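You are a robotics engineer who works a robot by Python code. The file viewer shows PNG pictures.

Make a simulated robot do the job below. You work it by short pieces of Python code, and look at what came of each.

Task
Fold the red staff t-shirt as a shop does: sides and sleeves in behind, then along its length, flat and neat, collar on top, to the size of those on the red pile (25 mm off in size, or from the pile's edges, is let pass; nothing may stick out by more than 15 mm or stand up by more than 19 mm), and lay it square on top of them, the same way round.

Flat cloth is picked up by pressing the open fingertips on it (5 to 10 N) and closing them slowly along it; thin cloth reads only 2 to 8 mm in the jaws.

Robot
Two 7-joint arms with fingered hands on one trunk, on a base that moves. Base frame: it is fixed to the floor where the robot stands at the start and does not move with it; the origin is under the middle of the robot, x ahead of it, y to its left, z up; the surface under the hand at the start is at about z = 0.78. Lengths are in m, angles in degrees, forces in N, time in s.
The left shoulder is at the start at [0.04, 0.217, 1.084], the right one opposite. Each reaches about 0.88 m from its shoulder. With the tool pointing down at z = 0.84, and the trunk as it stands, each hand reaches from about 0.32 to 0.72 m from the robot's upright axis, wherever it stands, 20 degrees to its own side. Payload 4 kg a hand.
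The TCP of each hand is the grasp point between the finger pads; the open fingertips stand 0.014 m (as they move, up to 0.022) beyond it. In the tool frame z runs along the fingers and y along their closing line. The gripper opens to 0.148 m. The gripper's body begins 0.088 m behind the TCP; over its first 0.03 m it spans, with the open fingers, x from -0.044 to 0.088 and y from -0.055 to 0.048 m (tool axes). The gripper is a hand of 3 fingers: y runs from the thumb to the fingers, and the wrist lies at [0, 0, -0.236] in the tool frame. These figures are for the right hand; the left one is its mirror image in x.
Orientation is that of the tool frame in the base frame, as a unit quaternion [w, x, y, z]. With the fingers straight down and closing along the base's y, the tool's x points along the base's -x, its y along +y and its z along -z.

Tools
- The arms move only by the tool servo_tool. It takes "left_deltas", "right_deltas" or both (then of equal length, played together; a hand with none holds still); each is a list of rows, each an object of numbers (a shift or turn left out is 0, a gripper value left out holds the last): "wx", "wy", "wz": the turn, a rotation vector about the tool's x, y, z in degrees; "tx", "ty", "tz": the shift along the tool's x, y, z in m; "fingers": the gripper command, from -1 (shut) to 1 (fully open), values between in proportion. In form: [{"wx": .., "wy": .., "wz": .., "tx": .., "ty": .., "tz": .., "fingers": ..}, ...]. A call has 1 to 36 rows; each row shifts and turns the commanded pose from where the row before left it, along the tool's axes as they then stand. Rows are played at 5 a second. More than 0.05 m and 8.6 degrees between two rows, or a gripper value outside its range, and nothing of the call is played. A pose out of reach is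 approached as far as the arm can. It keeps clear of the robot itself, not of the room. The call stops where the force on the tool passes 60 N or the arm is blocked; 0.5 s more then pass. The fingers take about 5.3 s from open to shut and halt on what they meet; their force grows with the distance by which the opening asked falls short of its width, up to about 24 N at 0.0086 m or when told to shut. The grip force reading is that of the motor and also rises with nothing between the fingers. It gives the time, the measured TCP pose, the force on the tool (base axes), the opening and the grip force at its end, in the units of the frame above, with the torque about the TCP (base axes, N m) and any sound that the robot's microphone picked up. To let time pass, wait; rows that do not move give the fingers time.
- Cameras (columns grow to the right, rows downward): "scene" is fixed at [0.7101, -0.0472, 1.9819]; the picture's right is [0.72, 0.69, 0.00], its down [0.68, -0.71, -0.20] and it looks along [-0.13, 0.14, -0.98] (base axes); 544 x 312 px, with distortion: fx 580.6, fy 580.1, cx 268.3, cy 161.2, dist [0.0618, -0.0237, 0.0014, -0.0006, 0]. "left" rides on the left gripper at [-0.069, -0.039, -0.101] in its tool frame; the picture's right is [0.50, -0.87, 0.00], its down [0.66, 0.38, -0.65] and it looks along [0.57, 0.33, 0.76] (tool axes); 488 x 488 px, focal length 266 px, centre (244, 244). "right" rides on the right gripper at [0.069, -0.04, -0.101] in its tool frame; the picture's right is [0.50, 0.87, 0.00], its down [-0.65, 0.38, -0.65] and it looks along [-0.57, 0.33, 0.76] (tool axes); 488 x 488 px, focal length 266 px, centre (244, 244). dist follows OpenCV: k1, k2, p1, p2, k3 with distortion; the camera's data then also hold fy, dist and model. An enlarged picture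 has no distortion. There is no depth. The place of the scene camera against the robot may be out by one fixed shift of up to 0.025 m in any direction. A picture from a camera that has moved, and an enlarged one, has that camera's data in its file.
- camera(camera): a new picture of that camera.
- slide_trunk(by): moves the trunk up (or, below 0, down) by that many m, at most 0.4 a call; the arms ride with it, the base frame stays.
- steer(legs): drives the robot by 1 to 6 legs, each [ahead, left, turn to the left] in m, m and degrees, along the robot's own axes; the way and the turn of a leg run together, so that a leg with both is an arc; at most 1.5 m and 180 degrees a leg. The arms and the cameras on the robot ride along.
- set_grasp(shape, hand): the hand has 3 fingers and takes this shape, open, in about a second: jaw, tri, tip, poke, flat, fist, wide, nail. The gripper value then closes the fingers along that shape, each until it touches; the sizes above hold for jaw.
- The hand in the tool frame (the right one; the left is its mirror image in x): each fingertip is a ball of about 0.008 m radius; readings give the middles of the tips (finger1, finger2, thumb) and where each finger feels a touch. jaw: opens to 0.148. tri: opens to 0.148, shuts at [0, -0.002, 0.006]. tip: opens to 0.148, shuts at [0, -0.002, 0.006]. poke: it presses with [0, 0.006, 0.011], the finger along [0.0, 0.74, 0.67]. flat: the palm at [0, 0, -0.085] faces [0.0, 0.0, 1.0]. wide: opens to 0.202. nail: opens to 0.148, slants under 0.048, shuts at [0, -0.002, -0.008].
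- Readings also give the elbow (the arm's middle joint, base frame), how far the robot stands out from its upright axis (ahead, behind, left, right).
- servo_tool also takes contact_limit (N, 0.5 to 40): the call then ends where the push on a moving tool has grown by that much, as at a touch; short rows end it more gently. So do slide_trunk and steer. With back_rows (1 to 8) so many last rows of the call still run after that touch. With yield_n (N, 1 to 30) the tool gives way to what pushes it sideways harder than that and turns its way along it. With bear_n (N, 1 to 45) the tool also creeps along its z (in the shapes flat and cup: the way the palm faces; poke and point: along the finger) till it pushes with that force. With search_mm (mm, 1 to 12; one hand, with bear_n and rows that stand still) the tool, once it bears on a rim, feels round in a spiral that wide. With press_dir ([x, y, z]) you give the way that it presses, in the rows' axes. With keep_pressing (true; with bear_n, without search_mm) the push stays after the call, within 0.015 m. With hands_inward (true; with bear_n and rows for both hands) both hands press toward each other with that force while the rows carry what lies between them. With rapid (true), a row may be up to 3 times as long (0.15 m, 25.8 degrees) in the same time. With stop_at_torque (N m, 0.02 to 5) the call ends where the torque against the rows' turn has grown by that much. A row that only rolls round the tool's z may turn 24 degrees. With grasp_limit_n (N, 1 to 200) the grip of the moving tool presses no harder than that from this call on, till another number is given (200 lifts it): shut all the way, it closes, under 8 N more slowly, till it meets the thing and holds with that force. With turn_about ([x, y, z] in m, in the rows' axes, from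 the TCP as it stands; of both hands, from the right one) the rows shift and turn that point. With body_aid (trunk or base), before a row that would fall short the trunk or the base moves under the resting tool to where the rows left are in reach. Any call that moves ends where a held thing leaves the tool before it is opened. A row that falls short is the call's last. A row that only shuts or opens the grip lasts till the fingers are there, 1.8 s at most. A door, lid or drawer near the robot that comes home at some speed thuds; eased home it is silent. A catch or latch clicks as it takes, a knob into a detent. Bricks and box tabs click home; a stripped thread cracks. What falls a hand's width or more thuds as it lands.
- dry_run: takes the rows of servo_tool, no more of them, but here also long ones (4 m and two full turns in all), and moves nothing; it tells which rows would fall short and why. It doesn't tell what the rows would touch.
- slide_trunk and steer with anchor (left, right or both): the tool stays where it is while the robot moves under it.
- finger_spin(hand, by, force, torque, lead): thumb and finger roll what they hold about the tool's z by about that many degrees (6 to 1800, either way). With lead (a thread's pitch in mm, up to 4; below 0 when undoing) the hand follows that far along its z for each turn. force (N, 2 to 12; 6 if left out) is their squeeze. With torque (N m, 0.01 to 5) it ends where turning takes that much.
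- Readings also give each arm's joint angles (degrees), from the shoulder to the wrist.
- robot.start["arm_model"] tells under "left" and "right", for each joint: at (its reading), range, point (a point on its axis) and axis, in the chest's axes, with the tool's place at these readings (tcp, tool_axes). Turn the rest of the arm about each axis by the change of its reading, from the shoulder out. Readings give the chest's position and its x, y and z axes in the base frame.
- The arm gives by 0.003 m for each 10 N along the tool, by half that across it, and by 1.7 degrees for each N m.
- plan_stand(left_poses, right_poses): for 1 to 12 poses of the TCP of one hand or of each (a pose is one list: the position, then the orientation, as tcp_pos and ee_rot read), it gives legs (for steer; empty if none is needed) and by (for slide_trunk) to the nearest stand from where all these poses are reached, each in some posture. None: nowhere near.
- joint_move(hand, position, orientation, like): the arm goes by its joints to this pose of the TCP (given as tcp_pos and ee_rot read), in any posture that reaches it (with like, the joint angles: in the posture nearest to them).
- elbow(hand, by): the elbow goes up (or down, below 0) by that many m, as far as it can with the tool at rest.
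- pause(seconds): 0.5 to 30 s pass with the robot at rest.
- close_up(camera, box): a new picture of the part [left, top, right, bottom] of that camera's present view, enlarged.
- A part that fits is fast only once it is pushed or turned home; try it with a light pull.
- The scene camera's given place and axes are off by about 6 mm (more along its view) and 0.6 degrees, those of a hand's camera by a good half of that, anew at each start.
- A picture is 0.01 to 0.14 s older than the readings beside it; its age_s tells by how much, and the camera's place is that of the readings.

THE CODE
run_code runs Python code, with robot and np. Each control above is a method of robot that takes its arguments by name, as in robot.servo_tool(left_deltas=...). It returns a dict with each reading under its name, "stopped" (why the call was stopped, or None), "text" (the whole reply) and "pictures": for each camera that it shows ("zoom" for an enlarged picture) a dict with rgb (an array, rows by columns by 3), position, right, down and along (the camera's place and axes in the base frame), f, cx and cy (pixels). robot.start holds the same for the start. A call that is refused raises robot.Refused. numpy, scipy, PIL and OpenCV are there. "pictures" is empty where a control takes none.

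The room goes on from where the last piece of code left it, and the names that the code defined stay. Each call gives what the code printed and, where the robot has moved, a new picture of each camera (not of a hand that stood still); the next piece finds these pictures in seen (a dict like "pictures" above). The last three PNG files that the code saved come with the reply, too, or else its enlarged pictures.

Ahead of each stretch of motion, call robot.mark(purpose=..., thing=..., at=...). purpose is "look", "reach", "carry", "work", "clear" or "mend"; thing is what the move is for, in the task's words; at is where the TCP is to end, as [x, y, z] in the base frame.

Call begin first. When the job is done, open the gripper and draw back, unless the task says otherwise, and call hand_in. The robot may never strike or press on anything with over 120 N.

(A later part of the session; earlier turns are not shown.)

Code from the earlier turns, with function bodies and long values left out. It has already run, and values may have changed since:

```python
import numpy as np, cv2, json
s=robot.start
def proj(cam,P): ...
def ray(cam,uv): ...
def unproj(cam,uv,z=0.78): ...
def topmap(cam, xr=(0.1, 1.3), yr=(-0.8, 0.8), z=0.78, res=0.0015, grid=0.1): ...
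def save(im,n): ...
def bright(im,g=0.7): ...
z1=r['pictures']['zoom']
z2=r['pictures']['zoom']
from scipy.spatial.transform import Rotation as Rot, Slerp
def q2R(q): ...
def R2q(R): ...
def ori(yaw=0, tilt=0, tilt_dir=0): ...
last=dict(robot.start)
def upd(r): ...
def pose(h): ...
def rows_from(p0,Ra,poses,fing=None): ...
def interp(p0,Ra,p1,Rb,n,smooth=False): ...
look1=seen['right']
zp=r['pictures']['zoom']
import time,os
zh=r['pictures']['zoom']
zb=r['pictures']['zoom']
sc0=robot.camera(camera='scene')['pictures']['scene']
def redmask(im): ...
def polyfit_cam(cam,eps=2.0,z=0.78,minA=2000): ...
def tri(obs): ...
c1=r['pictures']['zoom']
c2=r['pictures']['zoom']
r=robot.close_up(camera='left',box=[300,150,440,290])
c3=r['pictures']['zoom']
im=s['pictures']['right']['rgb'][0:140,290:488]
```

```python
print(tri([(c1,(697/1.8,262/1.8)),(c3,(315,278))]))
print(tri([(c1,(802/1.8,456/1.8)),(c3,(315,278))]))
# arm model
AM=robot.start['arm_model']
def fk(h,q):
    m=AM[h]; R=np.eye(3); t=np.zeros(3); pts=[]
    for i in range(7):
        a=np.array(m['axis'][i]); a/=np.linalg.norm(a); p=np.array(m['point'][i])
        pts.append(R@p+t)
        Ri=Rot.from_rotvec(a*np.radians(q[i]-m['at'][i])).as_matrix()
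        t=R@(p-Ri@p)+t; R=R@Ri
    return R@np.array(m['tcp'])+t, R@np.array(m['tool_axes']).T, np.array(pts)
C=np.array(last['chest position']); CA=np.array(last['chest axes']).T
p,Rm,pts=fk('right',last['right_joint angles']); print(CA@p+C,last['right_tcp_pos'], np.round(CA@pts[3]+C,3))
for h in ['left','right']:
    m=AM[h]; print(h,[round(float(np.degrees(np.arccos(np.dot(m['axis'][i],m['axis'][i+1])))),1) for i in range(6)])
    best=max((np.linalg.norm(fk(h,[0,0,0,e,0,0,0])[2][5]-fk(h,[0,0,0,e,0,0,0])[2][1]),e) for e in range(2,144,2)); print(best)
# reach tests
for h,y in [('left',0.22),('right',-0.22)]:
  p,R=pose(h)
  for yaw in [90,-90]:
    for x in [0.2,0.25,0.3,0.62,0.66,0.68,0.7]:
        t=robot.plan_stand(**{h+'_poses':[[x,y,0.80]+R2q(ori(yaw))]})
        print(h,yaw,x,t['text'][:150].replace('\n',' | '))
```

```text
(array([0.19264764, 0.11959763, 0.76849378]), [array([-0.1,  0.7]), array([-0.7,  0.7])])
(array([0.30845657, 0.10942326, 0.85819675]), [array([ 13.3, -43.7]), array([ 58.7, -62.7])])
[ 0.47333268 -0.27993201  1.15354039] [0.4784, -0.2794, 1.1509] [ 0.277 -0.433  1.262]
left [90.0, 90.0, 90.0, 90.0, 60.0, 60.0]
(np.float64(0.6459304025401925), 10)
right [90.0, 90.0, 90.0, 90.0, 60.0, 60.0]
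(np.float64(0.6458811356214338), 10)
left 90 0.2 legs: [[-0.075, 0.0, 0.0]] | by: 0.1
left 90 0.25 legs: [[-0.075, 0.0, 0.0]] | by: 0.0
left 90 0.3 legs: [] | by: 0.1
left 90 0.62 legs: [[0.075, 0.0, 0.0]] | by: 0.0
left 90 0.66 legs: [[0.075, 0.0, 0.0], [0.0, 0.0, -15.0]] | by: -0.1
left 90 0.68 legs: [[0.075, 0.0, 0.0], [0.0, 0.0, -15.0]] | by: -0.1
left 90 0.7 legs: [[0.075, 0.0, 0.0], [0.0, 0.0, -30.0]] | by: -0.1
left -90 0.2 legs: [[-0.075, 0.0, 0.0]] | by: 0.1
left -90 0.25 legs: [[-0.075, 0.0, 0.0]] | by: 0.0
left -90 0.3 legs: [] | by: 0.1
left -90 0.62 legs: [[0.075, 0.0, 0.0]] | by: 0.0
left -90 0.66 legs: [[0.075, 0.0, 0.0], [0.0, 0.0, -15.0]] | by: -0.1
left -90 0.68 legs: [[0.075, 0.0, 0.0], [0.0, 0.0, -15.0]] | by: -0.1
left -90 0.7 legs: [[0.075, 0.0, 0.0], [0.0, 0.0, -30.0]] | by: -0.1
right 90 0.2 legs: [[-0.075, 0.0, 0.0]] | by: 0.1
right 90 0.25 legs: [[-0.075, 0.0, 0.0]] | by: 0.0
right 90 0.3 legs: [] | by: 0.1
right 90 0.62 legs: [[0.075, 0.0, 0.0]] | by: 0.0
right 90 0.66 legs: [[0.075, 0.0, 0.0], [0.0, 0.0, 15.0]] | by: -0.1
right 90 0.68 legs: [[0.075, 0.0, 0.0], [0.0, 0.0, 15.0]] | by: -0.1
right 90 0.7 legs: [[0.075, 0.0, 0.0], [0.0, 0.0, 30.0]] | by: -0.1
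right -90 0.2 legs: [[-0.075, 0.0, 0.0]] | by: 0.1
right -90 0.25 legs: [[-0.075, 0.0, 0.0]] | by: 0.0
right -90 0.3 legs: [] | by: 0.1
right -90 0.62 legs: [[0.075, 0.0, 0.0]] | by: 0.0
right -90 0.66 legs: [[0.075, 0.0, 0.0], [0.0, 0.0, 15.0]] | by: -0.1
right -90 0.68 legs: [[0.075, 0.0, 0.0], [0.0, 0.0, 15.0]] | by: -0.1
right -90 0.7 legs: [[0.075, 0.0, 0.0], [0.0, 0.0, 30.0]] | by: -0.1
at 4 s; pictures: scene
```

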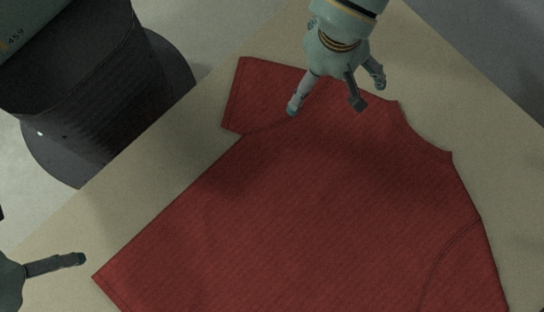

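```python
def fcmd(w): return float(np.clip(2*w/0.148-1,-1,1))
def brief(r):
    for h in ['left','right']:
        if h+'_tcp_pos' in r:
            R=q2R(r[h+'_ee_rot']); y=R.apply([0,1,0]); z=R.apply([0,0,1])
            print(h,r[h+'_tcp_pos'],'yaw %.1f'%(np.degrees(np.arctan2(y[1],y[0]))-90),'z',np.round(z,2),'F',r.get(h+'_wrist_force'),'w',r.get(h+'_grip_width'),'gf',r.get(h+'_grasp_force'),'q',r.get(h+'_joint angles'))
            print('    tips',r.get(h+'_fingertips'),[ (k,v) for k,v in r.items() if k.startswith(h) and 'touch' in k])
    print('t',r.get('t'),'stopped',r.get('stopped'),'base',r.get('robot x, y, heading'))
pl,Rl=pose('left'); pr,Rr=pose('right')
tl=[0.47,0.24,0.96]; tr=[0.50,-0.26,0.98]
n=8
Lr=rows_from(pl,Rl,interp(pl,Rl,tl,ori(45),n),np.linspace(0.85,0.1,n))
Rw=rows_from(pr,Rr,interp(pr,Rr,tr,ori(-55),n),np.linspace(0.85,0.1,n))
print(robot.dry_run(left_deltas=Lr,right_deltas=Rw)['text'])
robot.mark(purpose='reach',thing='red staff t-shirt (near sleeve and hem corner)',at=[0.485,-0.25,0.80])
t0=time.time()
r=upd(robot.servo_tool(left_deltas=Lr,right_deltas=Rw)); brief(r); print(time.time()-t0)
```

```text
every row is in reach
left fingertips at the last pose, as now bent (base frame): [[0.49, 0.319, 0.955], [0.39, 0.218, 0.955], [0.527, 0.182, 0.955]]
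right fingertips at the last pose, as now bent (base frame): [[0.493, -0.179, 0.974], [0.574, -0.295, 0.974], [0.433, -0.308, 0.974]]
left [0.469, 0.24, 0.9607] yaw 44.9 z [-0. -0. -1.] F [-0.3, -0.2, 0.1] w 0.0814 gf 0.0 q [114.2, 46.3, -103.0, 106.2, -108.2, 109.4, -22.4]
    tips [[-0.0423, 0.0241, 0.0067], [0.0426, 0.0243, 0.0063], [0.0001, -0.0494, 0.0061]] []
right [0.4994, -0.2601, 0.9796] yaw -54.8 z [-0.  0. -1.] F [0.0, -0.2, 0.2] w 0.0805 gf 0.1 q [102.1, 45.6, -83.3, 96.8, -127.2, 131.0, 150.2]
    tips [[0.0426, 0.0242, 0.0064], [-0.0423, 0.0237, 0.0062], [0.0003, -0.0481, 0.0067]] []
t 6.5 stopped None base [0.0013, 0.0013, -0.1]
2.515075922012329
at 6 s; pictures: scene, right, left
```

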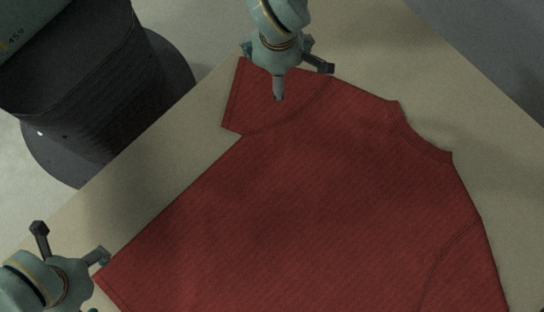

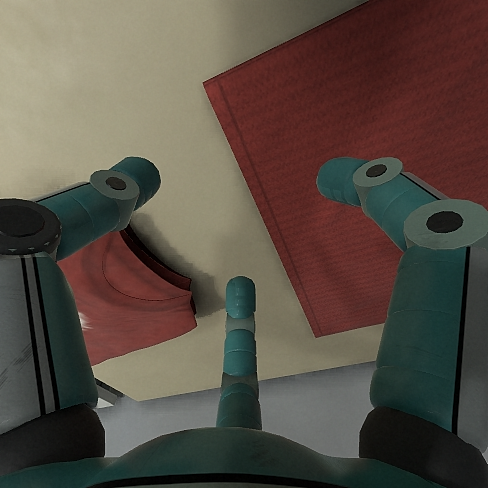

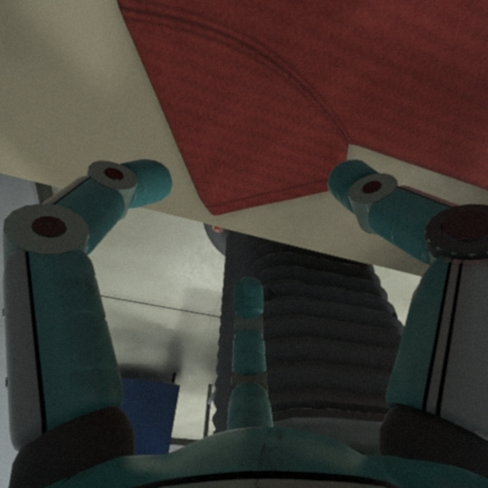

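```python
look2=seen['right']
zp2=robot.close_up(camera='right',box=[70,210,230,370])['pictures']['zoom']
save(cv2.resize(bright(zp2['rgb'],0.6),None,fx=2,fy=2,interpolation=cv2.INTER_CUBIC),'z1.png')
save(cv2.resize(bright(zp['rgb'],0.6),None,fx=2,fy=2,interpolation=cv2.INTER_CUBIC),'z2.png')
print(tri([(look1,(230.6,71.3)),(look2,(202.5,82))]))
print(tri([(look1,(394,242.6)),(look2,(315.3,337.5))]))
print(tri([(look1,(268,352.5)),(look2,(137,401))]))
```

```text
(array([ 0.45243781, -0.28087494,  0.80761233]), [array([-0.1, -0. ]), array([-0.,  0.])])
(array([ 0.94397654, -0.3054123 ,  0.7906008 ]), [array([-0.4,  0.2]), array([ 0.4, -0.1])])
(array([ 1.08443145, -0.8778598 ,  0.78507333]), [array([-1.3,  0. ]), array([1.5, 0.2])])
at 6 s; pictures: z1.png, z2.png
```

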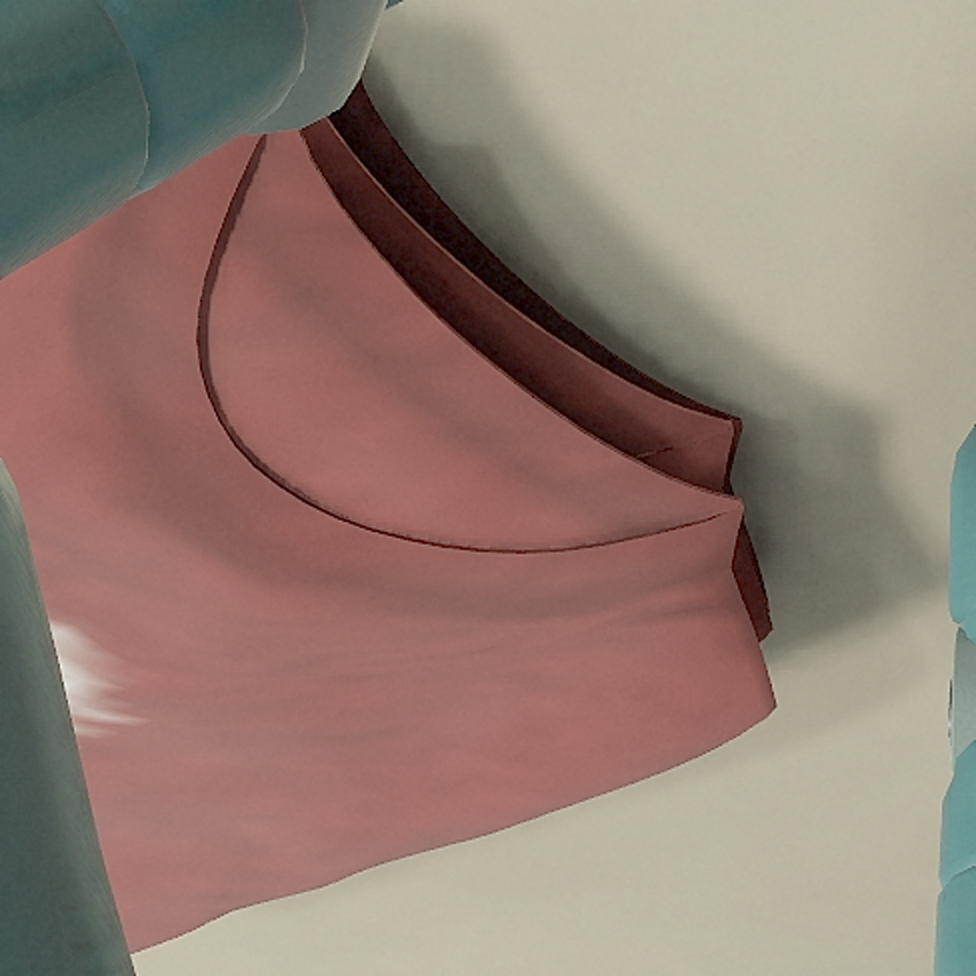

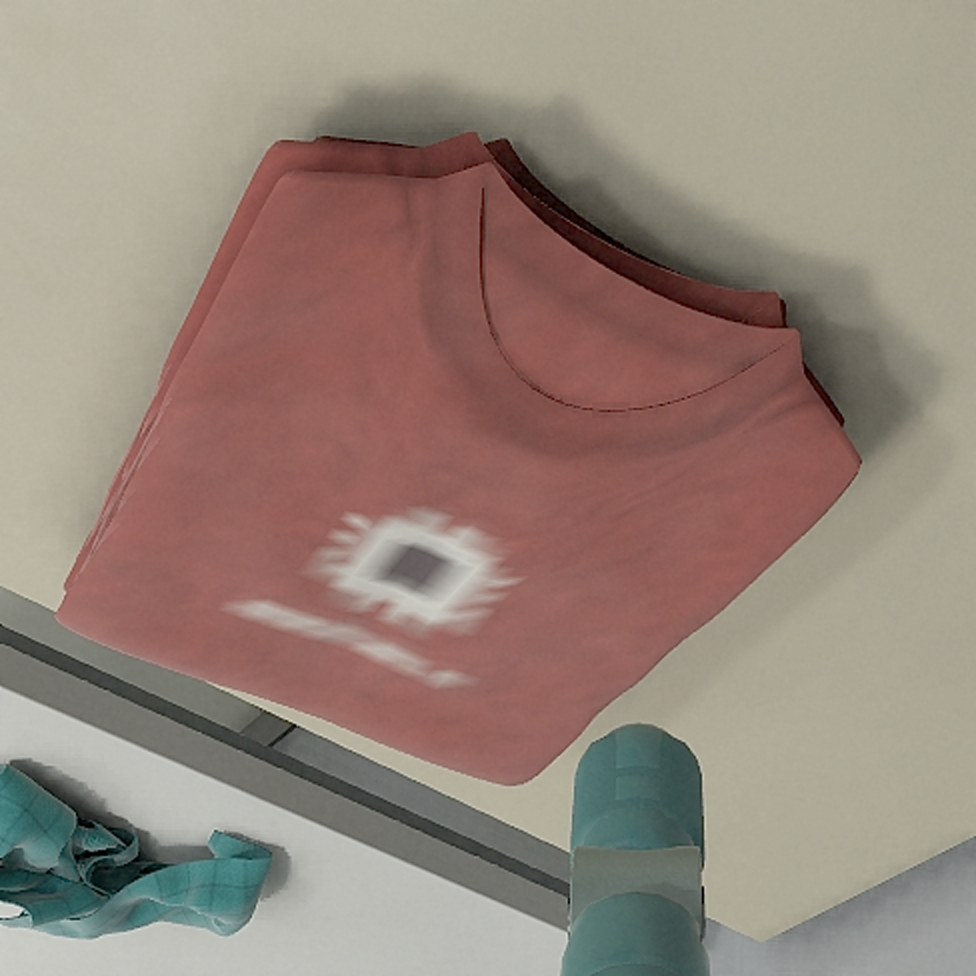

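```python
from scipy.optimize import least_squares
def adj(cam,x):
    c=dict(cam); M=np.array([cam['right'],cam['down'],cam['along']]).T
    c['position']=np.asarray(cam['position'])+M@x[:3]
    M2=M@Rot.from_rotvec(np.radians(x[3:6])).as_matrix()
    c['right'],c['down'],c['along']=M2.T
    return c
def h2(u,v): return ((u+0.5)/2-0.5,(v+0.5)/2-0.5)
r0=s['pictures']['right']; l0=s['pictures']['left']; l1=seen['left']
# (name, z or None, [(camkind,cam,uv)])
feats=[
('hemN',0.783,[('r',r0,(125.3,58.5)),('r',look1,(230.5,71.3)),('r',look2,(202.5,82)),('s',sc0,(91,276.3))]),
('hemF',0.783,[('r',look1,(394,242.6)),('r',look2,(315.3,337.5))]),
('armN',0.783,[('r',r0,(374,219)),('l',l0,(351.7,104)),('l',l1,(348,143.5)),('s',sc0,(242.5,135))]),
('slvT',0.783,[('l',l0,(304,205)),('l',l1,(212.5,215)),('s',sc0,(240.5,56))]),
('slvB',0.783,[('l',l0,(372,128)),('s',sc0,(220.5,125.5))]),
('colN',0.785,[('l',z2,(217,268)),('s',z1,(205,69))]),
('colF',0.785,[('r',r0,(347,349.5)),('s',z1,(325,183))]),
('tabFL',0.78,[('r',r0,(313,398.5))]),
('pColF',None,[('r',zp,h2(799,331)),('r',zp2,h2(742,501))]),
('pShF',None,[('r',zp,h2(861,463)),('r',zp2,h2(776,706))]),
('pNeckF',None,[('r',zp,h2(803,362)),('r',zp2,h2(732,568))]),
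('p2ColF',None,[('r',zp,h2(779,292)),('r',zp2,h2(737,421))]),
]
def solve_cal():
    X0=[unproj(f[2][0][1],[f[2][0][2]],f[1] or 0.83)[0] for f in feats]
    def res(v):
        cal={'r':v[0:6],'l':v[6:12],'s':v[12:18]}; out=[v[0:3]/0.003,v[3:6]/0.3,v[6:9]/0.003,v[9:12]/0.3,v[12:15]/0.012,v[15:18]/0.5,[v[18]/0.005]]
        for i,(n,z,obs) in enumerate(feats):
            X=v[19+3*i:22+3*i]
            if z: out.append([(X[2]-z-v[18])/0.001])
            for k,c,uv in obs: out.append((proj(adj(c,cal[k]),X)-uv)/(0.6*max(1,c['f']/600)))
        return np.concatenate(out)
    o=least_squares(res,np.concatenate([np.zeros(19)]+X0),x_scale='jac'); v=o.x
    print('cost',o.cost,'dz',v[18]); cal={'right':v[0:6],'left':v[6:12],'scene':v[12:18]}
    for k in cal: print(k,np.round(cal[k],4))
    for i,f in enumerate(feats): print(f[0],np.round(v[19+3*i:22+3*i],4))
    return cal
CAL=solve_cal()
```

```text
cost 4.747575181745394 dz 0.0023245704863978905
right [ 0.0016  0.0002  0.0014 -0.0377  0.1822  0.0083]
left [-0.0007  0.0011 -0.0005 -0.0845 -0.0983  0.1318]
scene [ 0.0012  0.0027  0.0176 -0.0139  0.0968  0.0343]
hemN [ 0.4566 -0.2833  0.7855]
hemF [ 0.954  -0.3044  0.7854]
armN [0.4724 0.1292 0.7849]
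slvT [0.3483 0.2505 0.7855]
slvB [0.4248 0.1116 0.7854]
colN [0.6589 0.4077 0.7873]
colF [0.8121 0.401  0.7874]
tabFL [1.1441 0.5589 0.7823]
pColF [ 0.6928 -0.4381  0.8135]
pShF [ 0.7579 -0.4658  0.8281]
pNeckF [ 0.6931 -0.4379  0.8343]
p2ColF [ 0.6835 -0.4377  0.7939]
at 6 s; pictures: none, as the robot has not moved
```

```python
pts={'shN':(280,176),'colN':(487,162),'colF':(799,331),'shF':(861,463),'botF':(520,800),'botN':(52,620),'sideF1':(720,600),'sideF2':(570,745),'sideN1':(190,350),'sideN2':(100,535),'bot1':(200,683),'bot2':(430,765)}
for z in [0.815,0.825]:
    W={k:unproj(adj(zp,CAL['right']),[h2(*v)],z)[0][:2] for k,v in pts.items()}
    ax=np.array([-np.sin(np.radians(7)),np.cos(np.radians(7))]); ux=np.array([ax[1],-ax[0]])
    print(z,{k:(np.round(w,3).tolist(),round(float(w@ux),3),round(float(w@ax),3)) for k,w in W.items()})
print(unproj(adj(look2,CAL['right']),[[137,401],[355,369]],0.782), unproj(adj(look1,CAL['right']),[[128,3],[80,112],[268,352.5]],0.782),unproj(adj(l1,CAL['left']),[[0,171],[420,275]],0.782))
# approach
pl,Rl=pose('left'); pr,Rr=pose('right')
for yl,yr in [(87.5,87.5),(115,87.5)]:
    Lp=interp(pl,Rl,[0.41,0.235,0.81],ori(yl),18); Rp=interp(pr,Rr,[0.485,-0.25,0.81],ori(yr),18)
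    print(robot.dry_run(left_deltas=rows_from(pl,Rl,Lp),right_deltas=rows_from(pr,Rr,Rp))['text'])
```

```text
0.815 {'shN': ([0.487, -0.512], 0.421, -0.567), 'colN': ([0.544, -0.455], 0.485, -0.518), 'colF': ([0.692, -0.437], 0.634, -0.518), 'shF': ([0.768, -0.474], 0.704, -0.564), 'botF': ([0.813, -0.802], 0.709, -0.895), 'botN': ([0.528, -0.822], 0.424, -0.88), 'sideF1': ([0.782, -0.587], 0.705, -0.678), 'sideF2': ([0.801, -0.737], 0.705, -0.829), 'sideN1': ([0.5, -0.612], 0.421, -0.669), 'sideN2': ([0.519, -0.746], 0.425, -0.804), 'bot1': ([0.611, -0.821], 0.507, -0.89), 'bot2': ([0.751, -0.806], 0.647, -0.891)}
0.825 {'shN': ([0.485, -0.505], 0.42, -0.56), 'colN': ([0.541, -0.45], 0.483, -0.513), 'colF': ([0.686, -0.432], 0.628, -0.512), 'shF': ([0.76, -0.468], 0.697, -0.557), 'botF': ([0.804, -0.788], 0.702, -0.881), 'botN': ([0.526, -0.808], 0.423, -0.866), 'sideF1': ([0.774, -0.579], 0.698, -0.669), 'sideF2': ([0.793, -0.725], 0.698, -0.817), 'sideN1': ([0.498, -0.603], 0.421, -0.66), 'sideN2': ([0.517, -0.734], 0.424, -0.791), 'bot1': ([0.607, -0.808], 0.504, -0.876), 'bot2': ([0.743, -0.793], 0.641, -0.877)}
[[ 1.08875531 -0.88229929  0.782     ]
 [ 1.1463862  -0.25491046  0.782     ]] [[ 0.30762315 -0.31036511  0.782     ]
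 [ 0.30360815 -0.48611183  0.782     ]
 [ 1.09630264 -0.87705096  0.782     ]] [[ 0.34413292  0.49253236  0.782     ]
 [ 0.31588636 -0.08322387  0.782     ]]
every row is in reach
left fingertips at the last pose, as now bent (base frame): [[0.388, 0.277, 0.804], [0.385, 0.193, 0.804], [0.46, 0.232, 0.804]]
right fingertips at the last pose, as now bent (base frame): [[0.46, -0.291, 0.805], [0.464, -0.207, 0.805], [0.534, -0.252, 0.805]]
every row is in reach
left fingertips at the last pose, as now bent (base frame): [[0.371, 0.262, 0.804], [0.407, 0.186, 0.804], [0.455, 0.255, 0.804]]
right fingertips at the last pose, as now bent (base frame): [[0.46, -0.291, 0.805], [0.464, -0.207, 0.805], [0.534, -0.252, 0.805]]
at 6 s; pictures: scene
```

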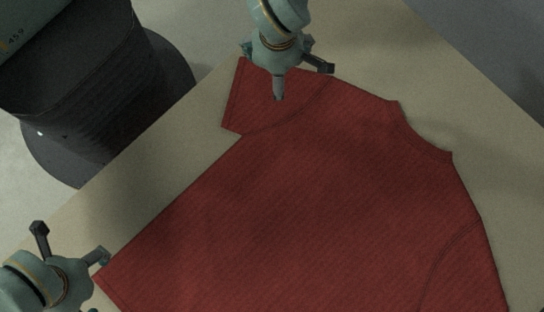

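```python
O=np.array([0.7053,-0.2939]); th=np.radians(2.45)
U=np.array([np.cos(th),-np.sin(th)]); V=np.array([np.sin(th),np.cos(th)])
def S(u,v,z): return np.r_[O+u*U+v*V,z]
def C_(name,cam): return adj(cam,CAL[name])
gl=S(-0.355,0.513,0.810); gr=S(-0.242,0.0365,0.810)
print(gl,gr)
pl,Rl=pose('left'); pr,Rr=pose('right')
n=12
def approach(p0,Ra,p1,Rb,n):
    sl=Slerp([0,1],Rot.concatenate([Ra,Rb])); out=[]
    for i in range(1,n+1):
        t=i/n; txy=min(1,t*1.15); txy=1-(1-txy)**1.5; tz=1-(1-t)**1.3
        p=np.array(p0)+(np.array(p1)-p0)*np.array([txy,txy,tz]); out.append((p,sl(min(1,t*1.1))))
    return out
fs=np.maximum(fcmd(0.045),np.linspace(0.0,-0.8,n))
Lr=rows_from(pl,Rl,approach(pl,Rl,gl,ori(27.5),n),fs); Rw=rows_from(pr,Rr,approach(pr,Rr,gr,ori(27.5),n),fs)
print(robot.dry_run(left_deltas=Lr,right_deltas=Rw)['text'])
robot.mark(purpose='reach',thing='red staff t-shirt (near sleeve and hem corner)',at=gr.tolist())
r=upd(robot.servo_tool(left_deltas=Lr,right_deltas=Rw)); brief(r)
```

```text
[0.37255399 0.23380645 0.81      ] [ 0.4650815  -0.24708846  0.81      ]
every row is in reach
left fingertips at the last pose, as now bent (base frame): [[0.399, 0.274, 0.804], [0.325, 0.235, 0.804], [0.396, 0.19, 0.804]]
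right fingertips at the last pose, as now bent (base frame): [[0.418, -0.244, 0.804], [0.493, -0.206, 0.804], [0.488, -0.289, 0.804]]
left [0.3725, 0.2334, 0.8095] yaw 27.8 z [ 0.  0. -1.] F [-0.2, 0.4, 0.5] w 0.0439 gf 0.1 q [97.1, 53.3, -107.2, 131.1, -122.8, 93.9, -12.6]
    tips [[-0.0253, 0.0154, 0.0056], [0.0262, 0.0154, 0.0055], [-0.0001, -0.0291, 0.0068]] []
right [0.4663, -0.2459, 0.8098] yaw 27.4 z [ 0.  0. -1.] F [0.0, -0.3, 0.2] w 0.0439 gf 0.1 q [87.1, 49.2, -92.8, 110.0, -126.2, 103.7, 91.1]
    tips [[0.026, 0.0149, 0.0052], [-0.026, 0.0147, 0.006], [0.0006, -0.0297, 0.0053]] []
t 9.3 stopped None base [0.0013, 0.0013, -0.1]
at 9 s; pictures: scene, right, left
```

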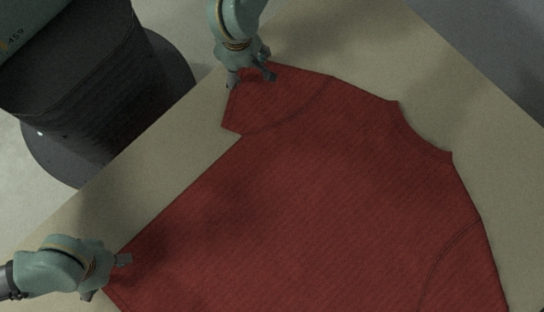

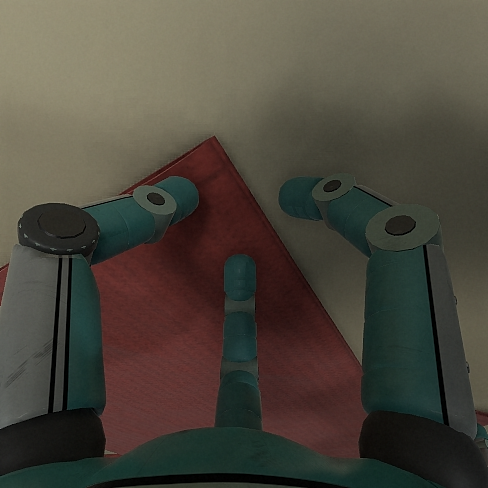

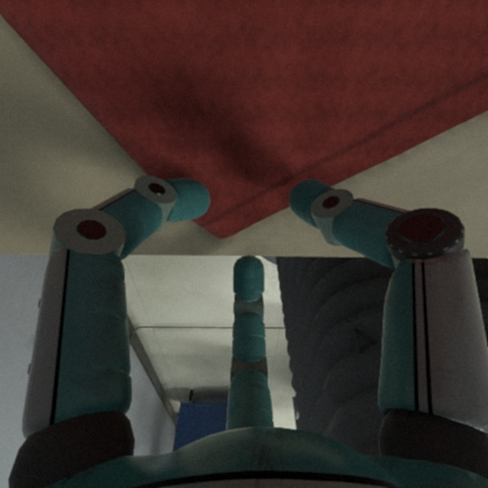

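```python
def tips_world(h):
    p,R=pose(h); return p+R.apply(np.array(last[h+'_fingertips']))
def overlay(name,cam,pts,scale=2,g=0.7):
    im=cv2.resize(bright(cam['rgb'],g),None,fx=scale,fy=scale,interpolation=cv2.INTER_CUBIC)
    for uv in proj(C_(name,cam),np.array(pts)):
        cv2.circle(im,(int((uv[0]+0.5)*scale),int((uv[1]+0.5)*scale)),3,(255,255,0),-1)
    return im
ims=[]
for h in ['left','right']:
    T=tips_world(h); T2=T.copy(); T2[:,2]=0.784
    z=robot.close_up(camera=h,box=[130,110,370,350])['pictures']['zoom']
    ims.append(overlay(h,z,np.vstack([T,T2]),scale=1))
save(np.hstack(ims),'z1.png')
print(tri([(C_('right',look2),(202.5,82)),(C_('right',seen['right']),(215,135.5)),(C_('right',r0),(125.3,58.5))]))
```

```text
(array([ 0.45679862, -0.28363884,  0.78421003]), [array([-0. ,  0.2]), array([-0.2,  0.4]), array([ 0.1, -0.3])])
at 9 s; pictures: z1.png
```

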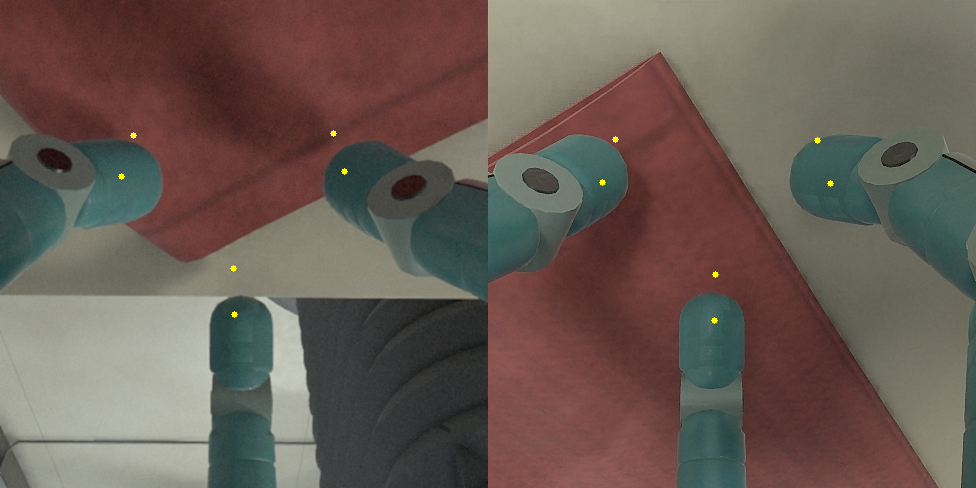

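```python
robot.mark(purpose='work',thing='pinch up the near sleeve and hem corner of the red t-shirt',at=S(-0.232,0.054,0.798).tolist())
r=upd(robot.servo_tool(left_deltas=[dict(tz=0.002)]*2+[{}]*3,right_deltas=[dict(tz=0.002)]*2+[{}]*3,bear_n=7)); print(r['text'])
```

```text
t: 10.9
left_tcp_pos: [0.3731, 0.2331, 0.7965]
left_ee_rot: [0.002, -0.241, 0.97, 0.0]
left_wrist_force: [-0.6, 0.8, 5.1]
left_mean force: [-0.25, 0.31, 2.3]
left_torque: [0.06, -0.17, 0.01]
left_grip_width: 0.0449
left_grasp_force: 0.0
left_shape: jaw
left_fingertips: [[-0.0253, 0.0154, 0.0056], [0.0262, 0.0154, 0.0055], [-0.0001, -0.0291, 0.0068]]
left_joint angles: [95.2, 53.0, -107.8, 130.5, -124.6, 92.6, -11.8]
left_elbow: [0.283, 0.491, 1.097]
right_tcp_pos: [0.4662, -0.2457, 0.7962]
right_ee_rot: [0.003, -0.235, 0.972, -0.001]
right_wrist_force: [-0.2, -1.0, 7.0]
right_mean force: [-0.27, -0.52, 3.53]
right_torque: [-0.07, -0.08, -0.01]
right_grip_width: 0.0446
right_grasp_force: 0.1
right_shape: jaw
right_fingertips: [[0.026, 0.0149, 0.0052], [-0.0258, 0.0147, 0.0052], [0.0006, -0.0297, 0.0053]]
right_joint angles: [85.3, 49.1, -93.0, 109.7, -127.4, 102.1, 92.1]
right_elbow: [0.301, -0.473, 1.061]
left joints allow a turn about the tool's z of: [170.0, -220.0]
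right joints allow a turn about the tool's z of: [110.0, -270.0]
trunk travel left (down, up): [-0.253, 0.252]
robot x, y, heading: [0.0013, 0.0013, -0.1]
stands out: [0.52, 0.28, 0.56, 0.54]
chest position: [0.0034, 0.0002, 1.0836]
chest axes: [[1.0, 0.0, -0.0031], [0.0, 1.0, -0.0002], [0.0031, 0.0002, 1.0]]
at 11 s; pictures: scene, right, left
```

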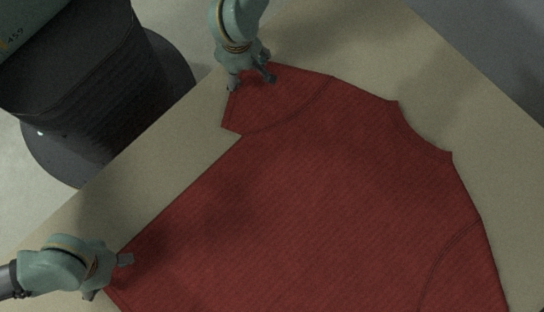

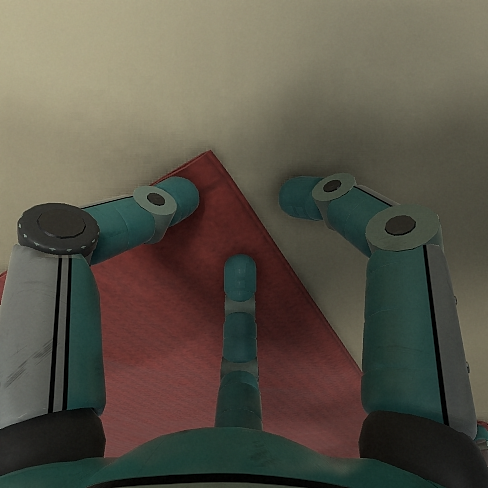

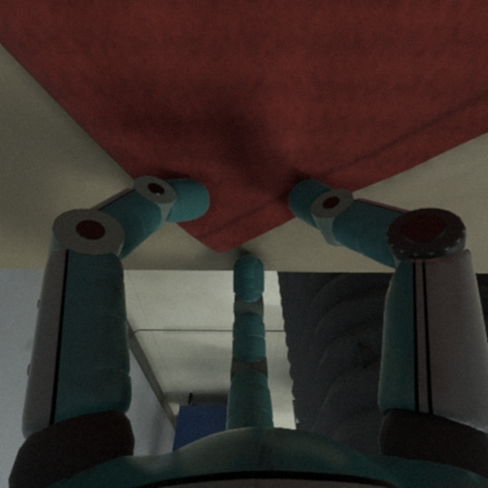

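```python
def pinch_rows(h,shift,w0,n=10,tail=2):
    p,R=pose(h); t=R.inv().apply(np.array(shift))/n
    rows=[dict(tx=float(t[0]),ty=float(t[1]),fingers=fcmd(w0*(1-(i+1)/n))) for i in range(n)]
    return rows+[dict(fingers=-1.0)]*tail
r=upd(robot.servo_tool(left_deltas=pinch_rows('left',np.r_[0.016*U-0.004*V,0],0.045),right_deltas=pinch_rows('right',np.r_[0.009*U+0.015*V,0],0.045),bear_n=7)); brief(r)
```

```text
left [0.3891, 0.2279, 0.793] yaw 27.7 z [ 0. -0. -1.] F [-1.1, 0.1, 5.8] w 0.0115 gf 24.4 q [94.6, 51.2, -107.5, 127.1, -123.9, 91.9, -13.5]
    tips [[-0.0065, 0.0044, 0.0016], [0.0075, 0.0033, 0.0024], [-0.0003, -0.0056, 0.0021]] []
right [0.4748, -0.2315, 0.7927] yaw 27.3 z [ 0.  0. -1.] F [-0.3, -2.0, 6.9] w 0.0108 gf 23.8 q [84.9, 46.3, -92.8, 107.5, -127.4, 102.1, 92.5]
    tips [[0.0052, 0.003, 0.0028], [-0.0049, 0.0031, 0.0019], [0.0, -0.0043, 0.0024]] []
t 13.4 stopped None base [0.0013, 0.0013, -0.1]
at 13 s; pictures: scene, right, left
```

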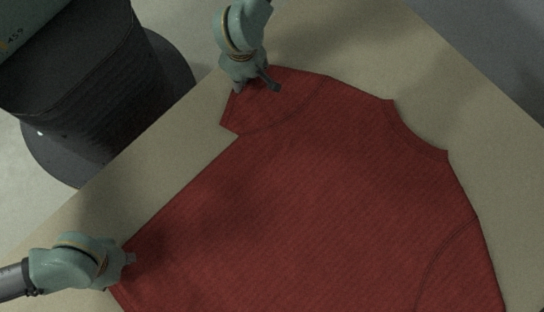

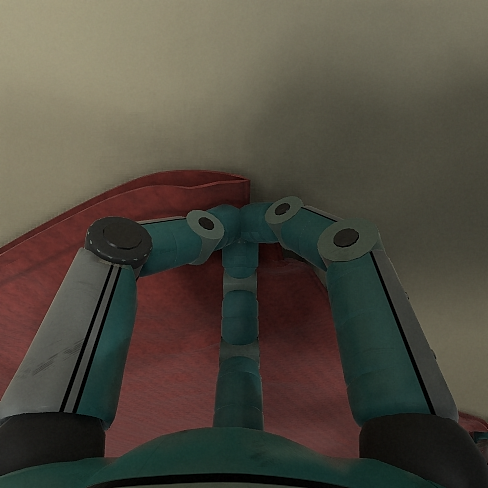

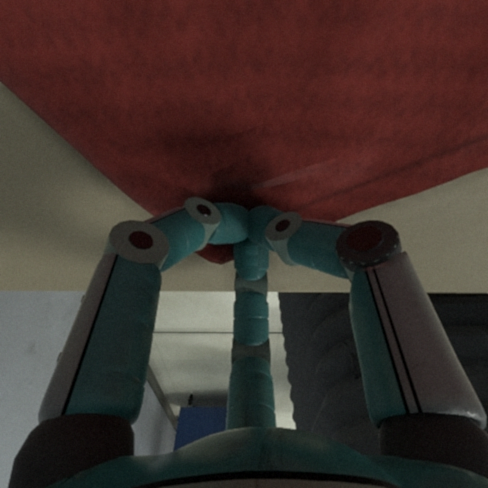

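```python
def move2(tl=None,Rl1=None,tr=None,Rr1=None,n=6,fl=None,fr=None,smooth=False,dry=False,**kw):
    a={}
    if tl is not None:
        p,R=pose('left'); a['left_deltas']=rows_from(p,R,interp(p,R,tl,Rl1 if Rl1 is not None else R,n,smooth),fl)
    if tr is not None:
        p,R=pose('right'); a['right_deltas']=rows_from(p,R,interp(p,R,tr,Rr1 if Rr1 is not None else R,n,smooth),fr)
    if dry: 
        print(robot.dry_run(**a)['text']); return
    r=upd(robot.servo_tool(**a,**kw)); brief(r); return r
pl,Rl=pose('left'); pr,Rr=pose('right')
robot.mark(purpose='work',thing='lift the near side of the red t-shirt',at=(pr+[-0.005,0,0.03]).tolist())
r=move2(pl+[-0.005,0,0.035],None,pr+[-0.005,0,0.03],None,n=4)
```

```text
left [0.3835, 0.2284, 0.8246] yaw 27.7 z [ 0. -0. -1.] F [0.1, 0.0, -0.4] w 0.0 gf 0.0 q [98.5, 52.2, -105.7, 129.2, -120.7, 95.3, -14.5]
    tips [[-0.008, 0.0053, 0.0076], [0.0084, 0.0038, 0.0063], [0.0002, -0.008, 0.0056]] []
right [0.47, -0.2314, 0.8195] yaw 27.3 z [ 0.    0.01 -1.  ] F [0.0, -0.3, -0.3] w 0.0106 gf 23.8 q [87.8, 47.3, -91.9, 109.6, -125.9, 104.8, 92.1]
    tips [[0.0063, 0.0027, 0.0019], [-0.0049, 0.0031, 0.0019], [0.0007, -0.0063, 0.0017]] []
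t 14.6 stopped stopped in row 4 (left hand): the held thing left the tool; the commanded pose is now the measured one base [0.0013, 0.0013, -0.1]
at 15 s; pictures: scene, right, left
```

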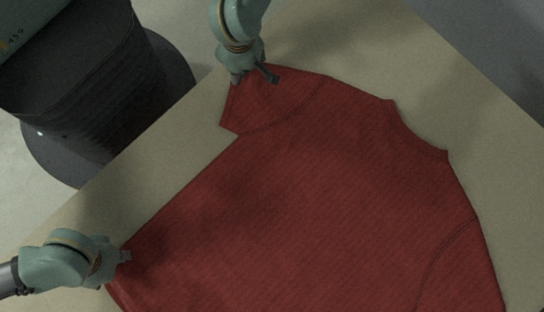

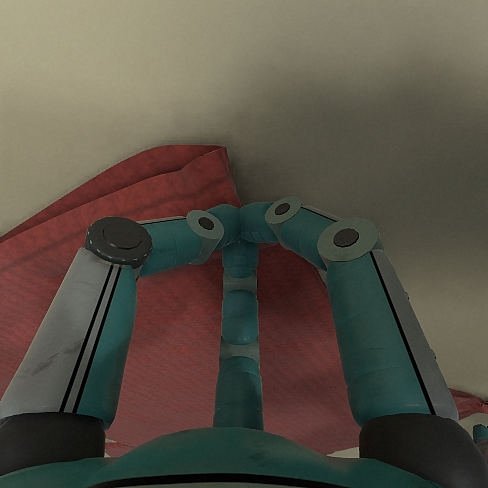

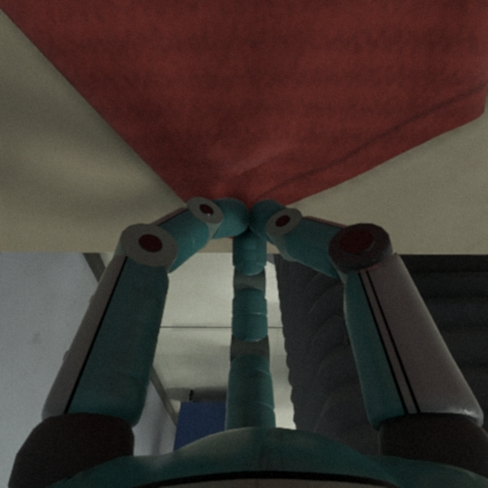

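```python
print(r['text'])
ims=[robot.close_up(camera=h,box=[140,120,340,320])['pictures']['zoom'] for h in ['left','right']]
save(np.hstack([bright(i['rgb'],0.55) for i in ims]),'z1.png')
a=robot.close_up(camera='scene',box=[190,35,330,145])['pictures']['zoom']; b=robot.close_up(camera='scene',box=[50,210,190,312])['pictures']['zoom']
save(cv2.resize(np.vstack([bright(i['rgb'],0.55) for i in (a,b)]),None,fx=1.6,fy=1.6,interpolation=cv2.INTER_CUBIC),'z2.png')
```

```text
t: 14.6
left_tcp_pos: [0.3835, 0.2284, 0.8246]
left_ee_rot: [0.001, -0.239, 0.971, -0.001]
left_wrist_force: [0.1, 0.0, -0.4]
left_torque: [-0.02, 0.02, 0.0]
left_grip_width: 0.0
left_grasp_force: 0.0
left_shape: jaw
left_fingertips: [[-0.008, 0.0053, 0.0076], [0.0084, 0.0038, 0.0063], [0.0002, -0.008, 0.0056]]
left_joint angles: [98.5, 52.2, -105.7, 129.2, -120.7, 95.3, -14.5]
left_elbow: [0.285, 0.487, 1.113]
right_tcp_pos: [0.47, -0.2314, 0.8195]
right_ee_rot: [0.003, -0.236, 0.972, 0.003]
right_wrist_force: [0.0, -0.3, -0.3]
right_torque: [0.04, -0.02, -0.02]
right_grip_width: 0.0106
right_grasp_force: 23.8
right_shape: jaw
right_fingertips: [[0.0063, 0.0027, 0.0019], [-0.0049, 0.0031, 0.0019], [0.0007, -0.0063, 0.0017]]
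right_joint angles: [87.8, 47.3, -91.9, 109.6, -125.9, 104.8, 92.1]
right_elbow: [0.309, -0.465, 1.073]
left joints allow a turn about the tool's z of: [170.0, -220.0]
right joints allow a turn about the tool's z of: [110.0, -270.0]
trunk travel left (down, up): [-0.254, 0.252]
robot x, y, heading: [0.0013, 0.0013, -0.1]
stands out: [0.53, 0.28, 0.56, 0.53]
chest position: [0.0045, 0.0001, 1.0835]
chest axes: [[1.0, 0.0, -0.0041], [0.0, 1.0, -0.0001], [0.0041, 0.0001, 1.0]]
stopped in row 4 (left hand): the held thing left the tool; the commanded pose is now the measured one
at 15 s; pictures: z1.png, z2.png
```

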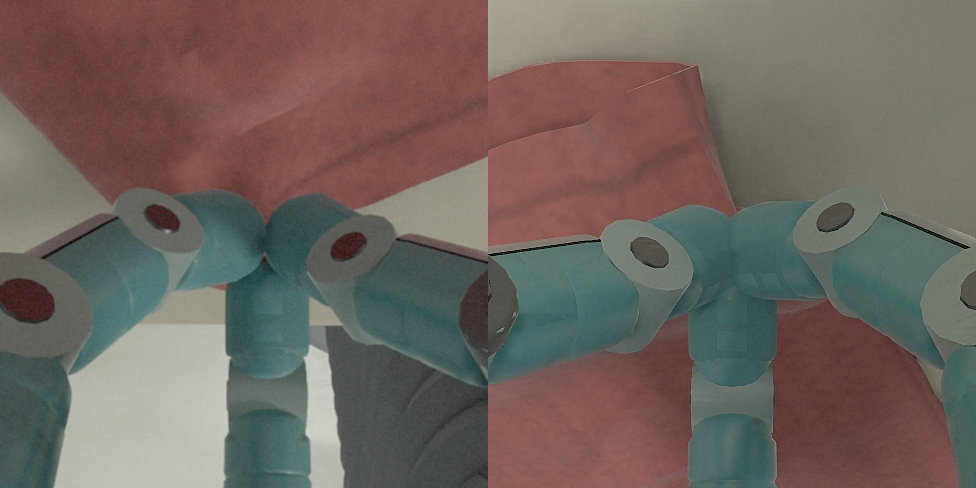

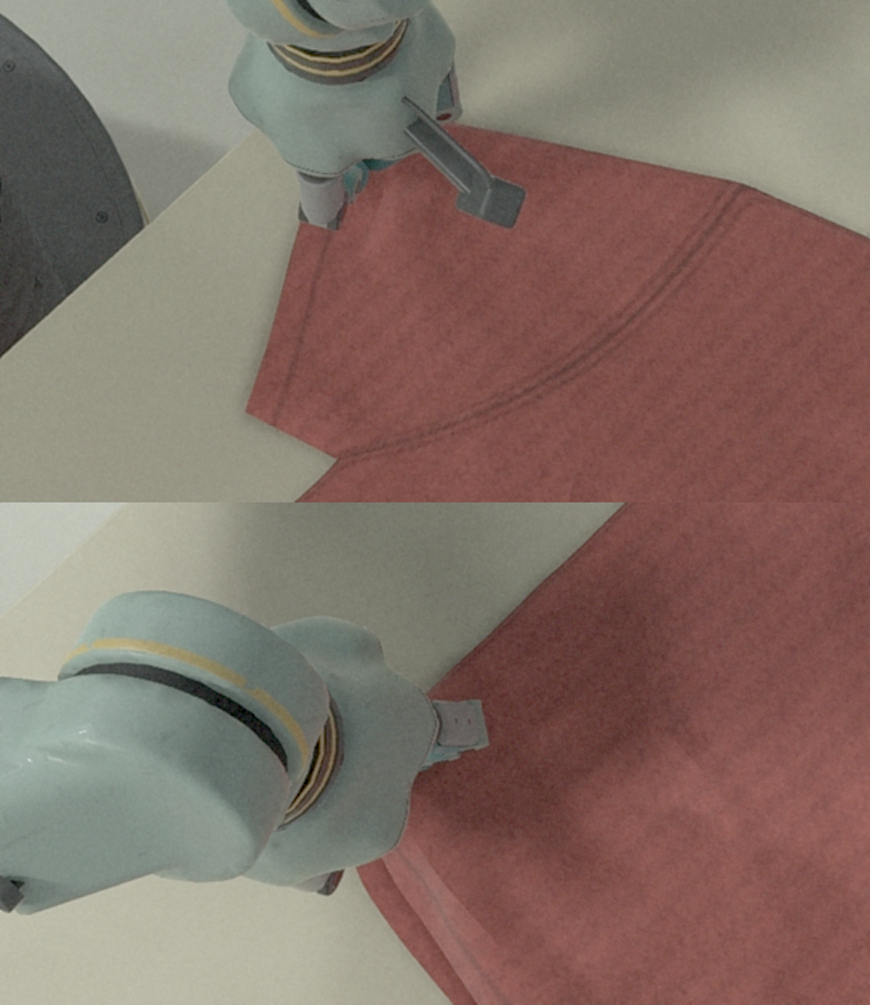

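```python
def smap(cam=None,xr=(0.15,1.15),yr=(-0.42,0.52),res=0.001,name='scene',z=0.784,g=0.6,grid=0.05):
    if cam is None: cam=robot.camera(camera=name)['pictures'][name]
    return bright(topmap(C_(name,cam),xr=xr,yr=yr,res=res,z=z,grid=grid),g)
save(smap(),'m1.png')
save(smap(name='left',xr=(0.3,0.55),yr=(0.08,0.38),res=0.0004,grid=0.02),'m2.png')
```

```text
at 15 s; pictures: m1.png, m2.png
```

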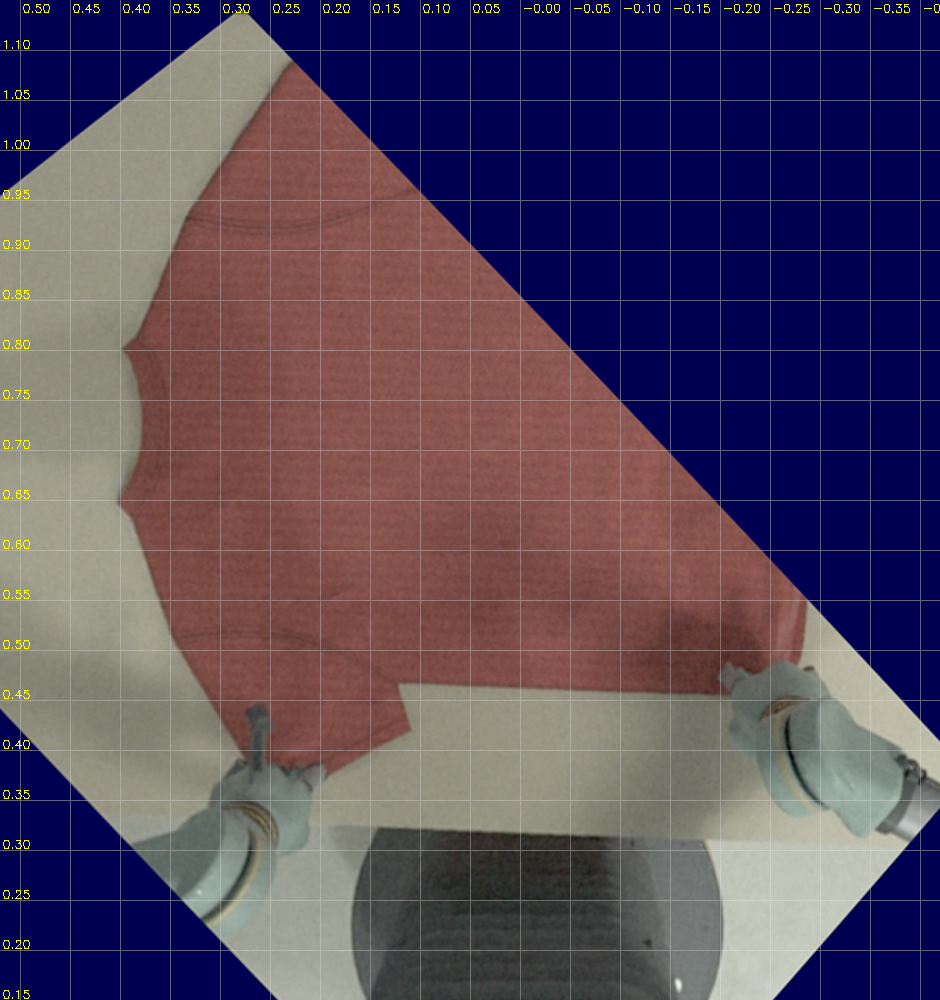

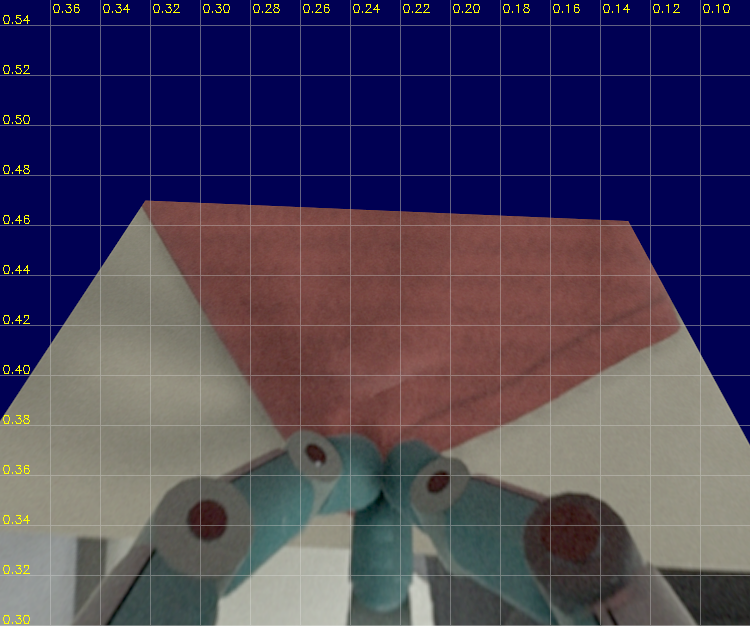

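```python
pl,Rl=pose('left')
g=np.array([0.411,0.231,0.806])
robot.mark(purpose='mend',thing='grip the near sleeve of the red t-shirt again',at=[0.43,0.226,0.794])
n=8
ps=interp(pl,Rl,g,ori(20),n); ps=[(np.r_[p[:2],pl[2]+(g[2]-pl[2])*((i+1)/n)**2.5],R) for i,(p,R) in enumerate(ps)]
r=upd(robot.servo_tool(left_deltas=rows_from(pl,Rl,ps,fcmd(0.08))))
brief(r)
r=upd(robot.servo_tool(left_deltas=[dict(tz=0.002)]*2+[{}]*3,bear_n=8)); brief(r)
pre=robot.camera(camera='left')['pictures']['left']; save(bright(pre['rgb']),'pre.png')
```

```text
left [0.4113, 0.2308, 0.8056] yaw 20.0 z [-0.  0. -1.] F [0.1, 0.3, 0.2] w 0.0798 gf 0.0 q [97.0, 50.1, -107.6, 122.5, -120.4, 92.4, -25.6]
    tips [[-0.0419, 0.0244, 0.0062], [0.0411, 0.0239, 0.0069], [0.0001, -0.0483, 0.0061]] []
right [0.4703, -0.2315, 0.8193] yaw 27.3 z [ 0.    0.01 -1.  ] F [0.2, -0.3, 0.0] w 0.0106 gf 23.5 q [87.8, 47.3, -91.9, 109.6, -125.9, 104.8, 92.1]
    tips [[0.0063, 0.0027, 0.0019], [-0.0049, 0.0031, 0.0019], [0.0007, -0.0063, 0.0017]] []
t 16.8 stopped None base [0.0013, 0.0013, -0.1]
left [0.4111, 0.2307, 0.7964] yaw 20.0 z [-0.    0.01 -1.  ] F [-0.2, 0.3, 8.8] w 0.0798 gf 0.0 q [95.8, 49.9, -108.0, 122.3, -121.6, 91.6, -24.8]
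    tips [[-0.0402, 0.0238, 0.0058], [0.0411, 0.0239, 0.0069], [0.0001, -0.0483, 0.0061]] []
right [0.4699, -0.2319, 0.8194] yaw 27.3 z [ 0.    0.01 -1.  ] F [-0.4, -0.3, -0.2] w 0.0106 gf 24.0 q [87.7, 47.3, -91.9, 109.5, -125.9, 104.8, 92.0]
    tips [[0.0063, 0.0027, 0.0019], [-0.0049, 0.0031, 0.0019], [0.0007, -0.0063, 0.0017]] []
t 17.9 stopped None base [0.0013, 0.0013, -0.1]
at 18 s; pictures: scene, left, pre.png
```

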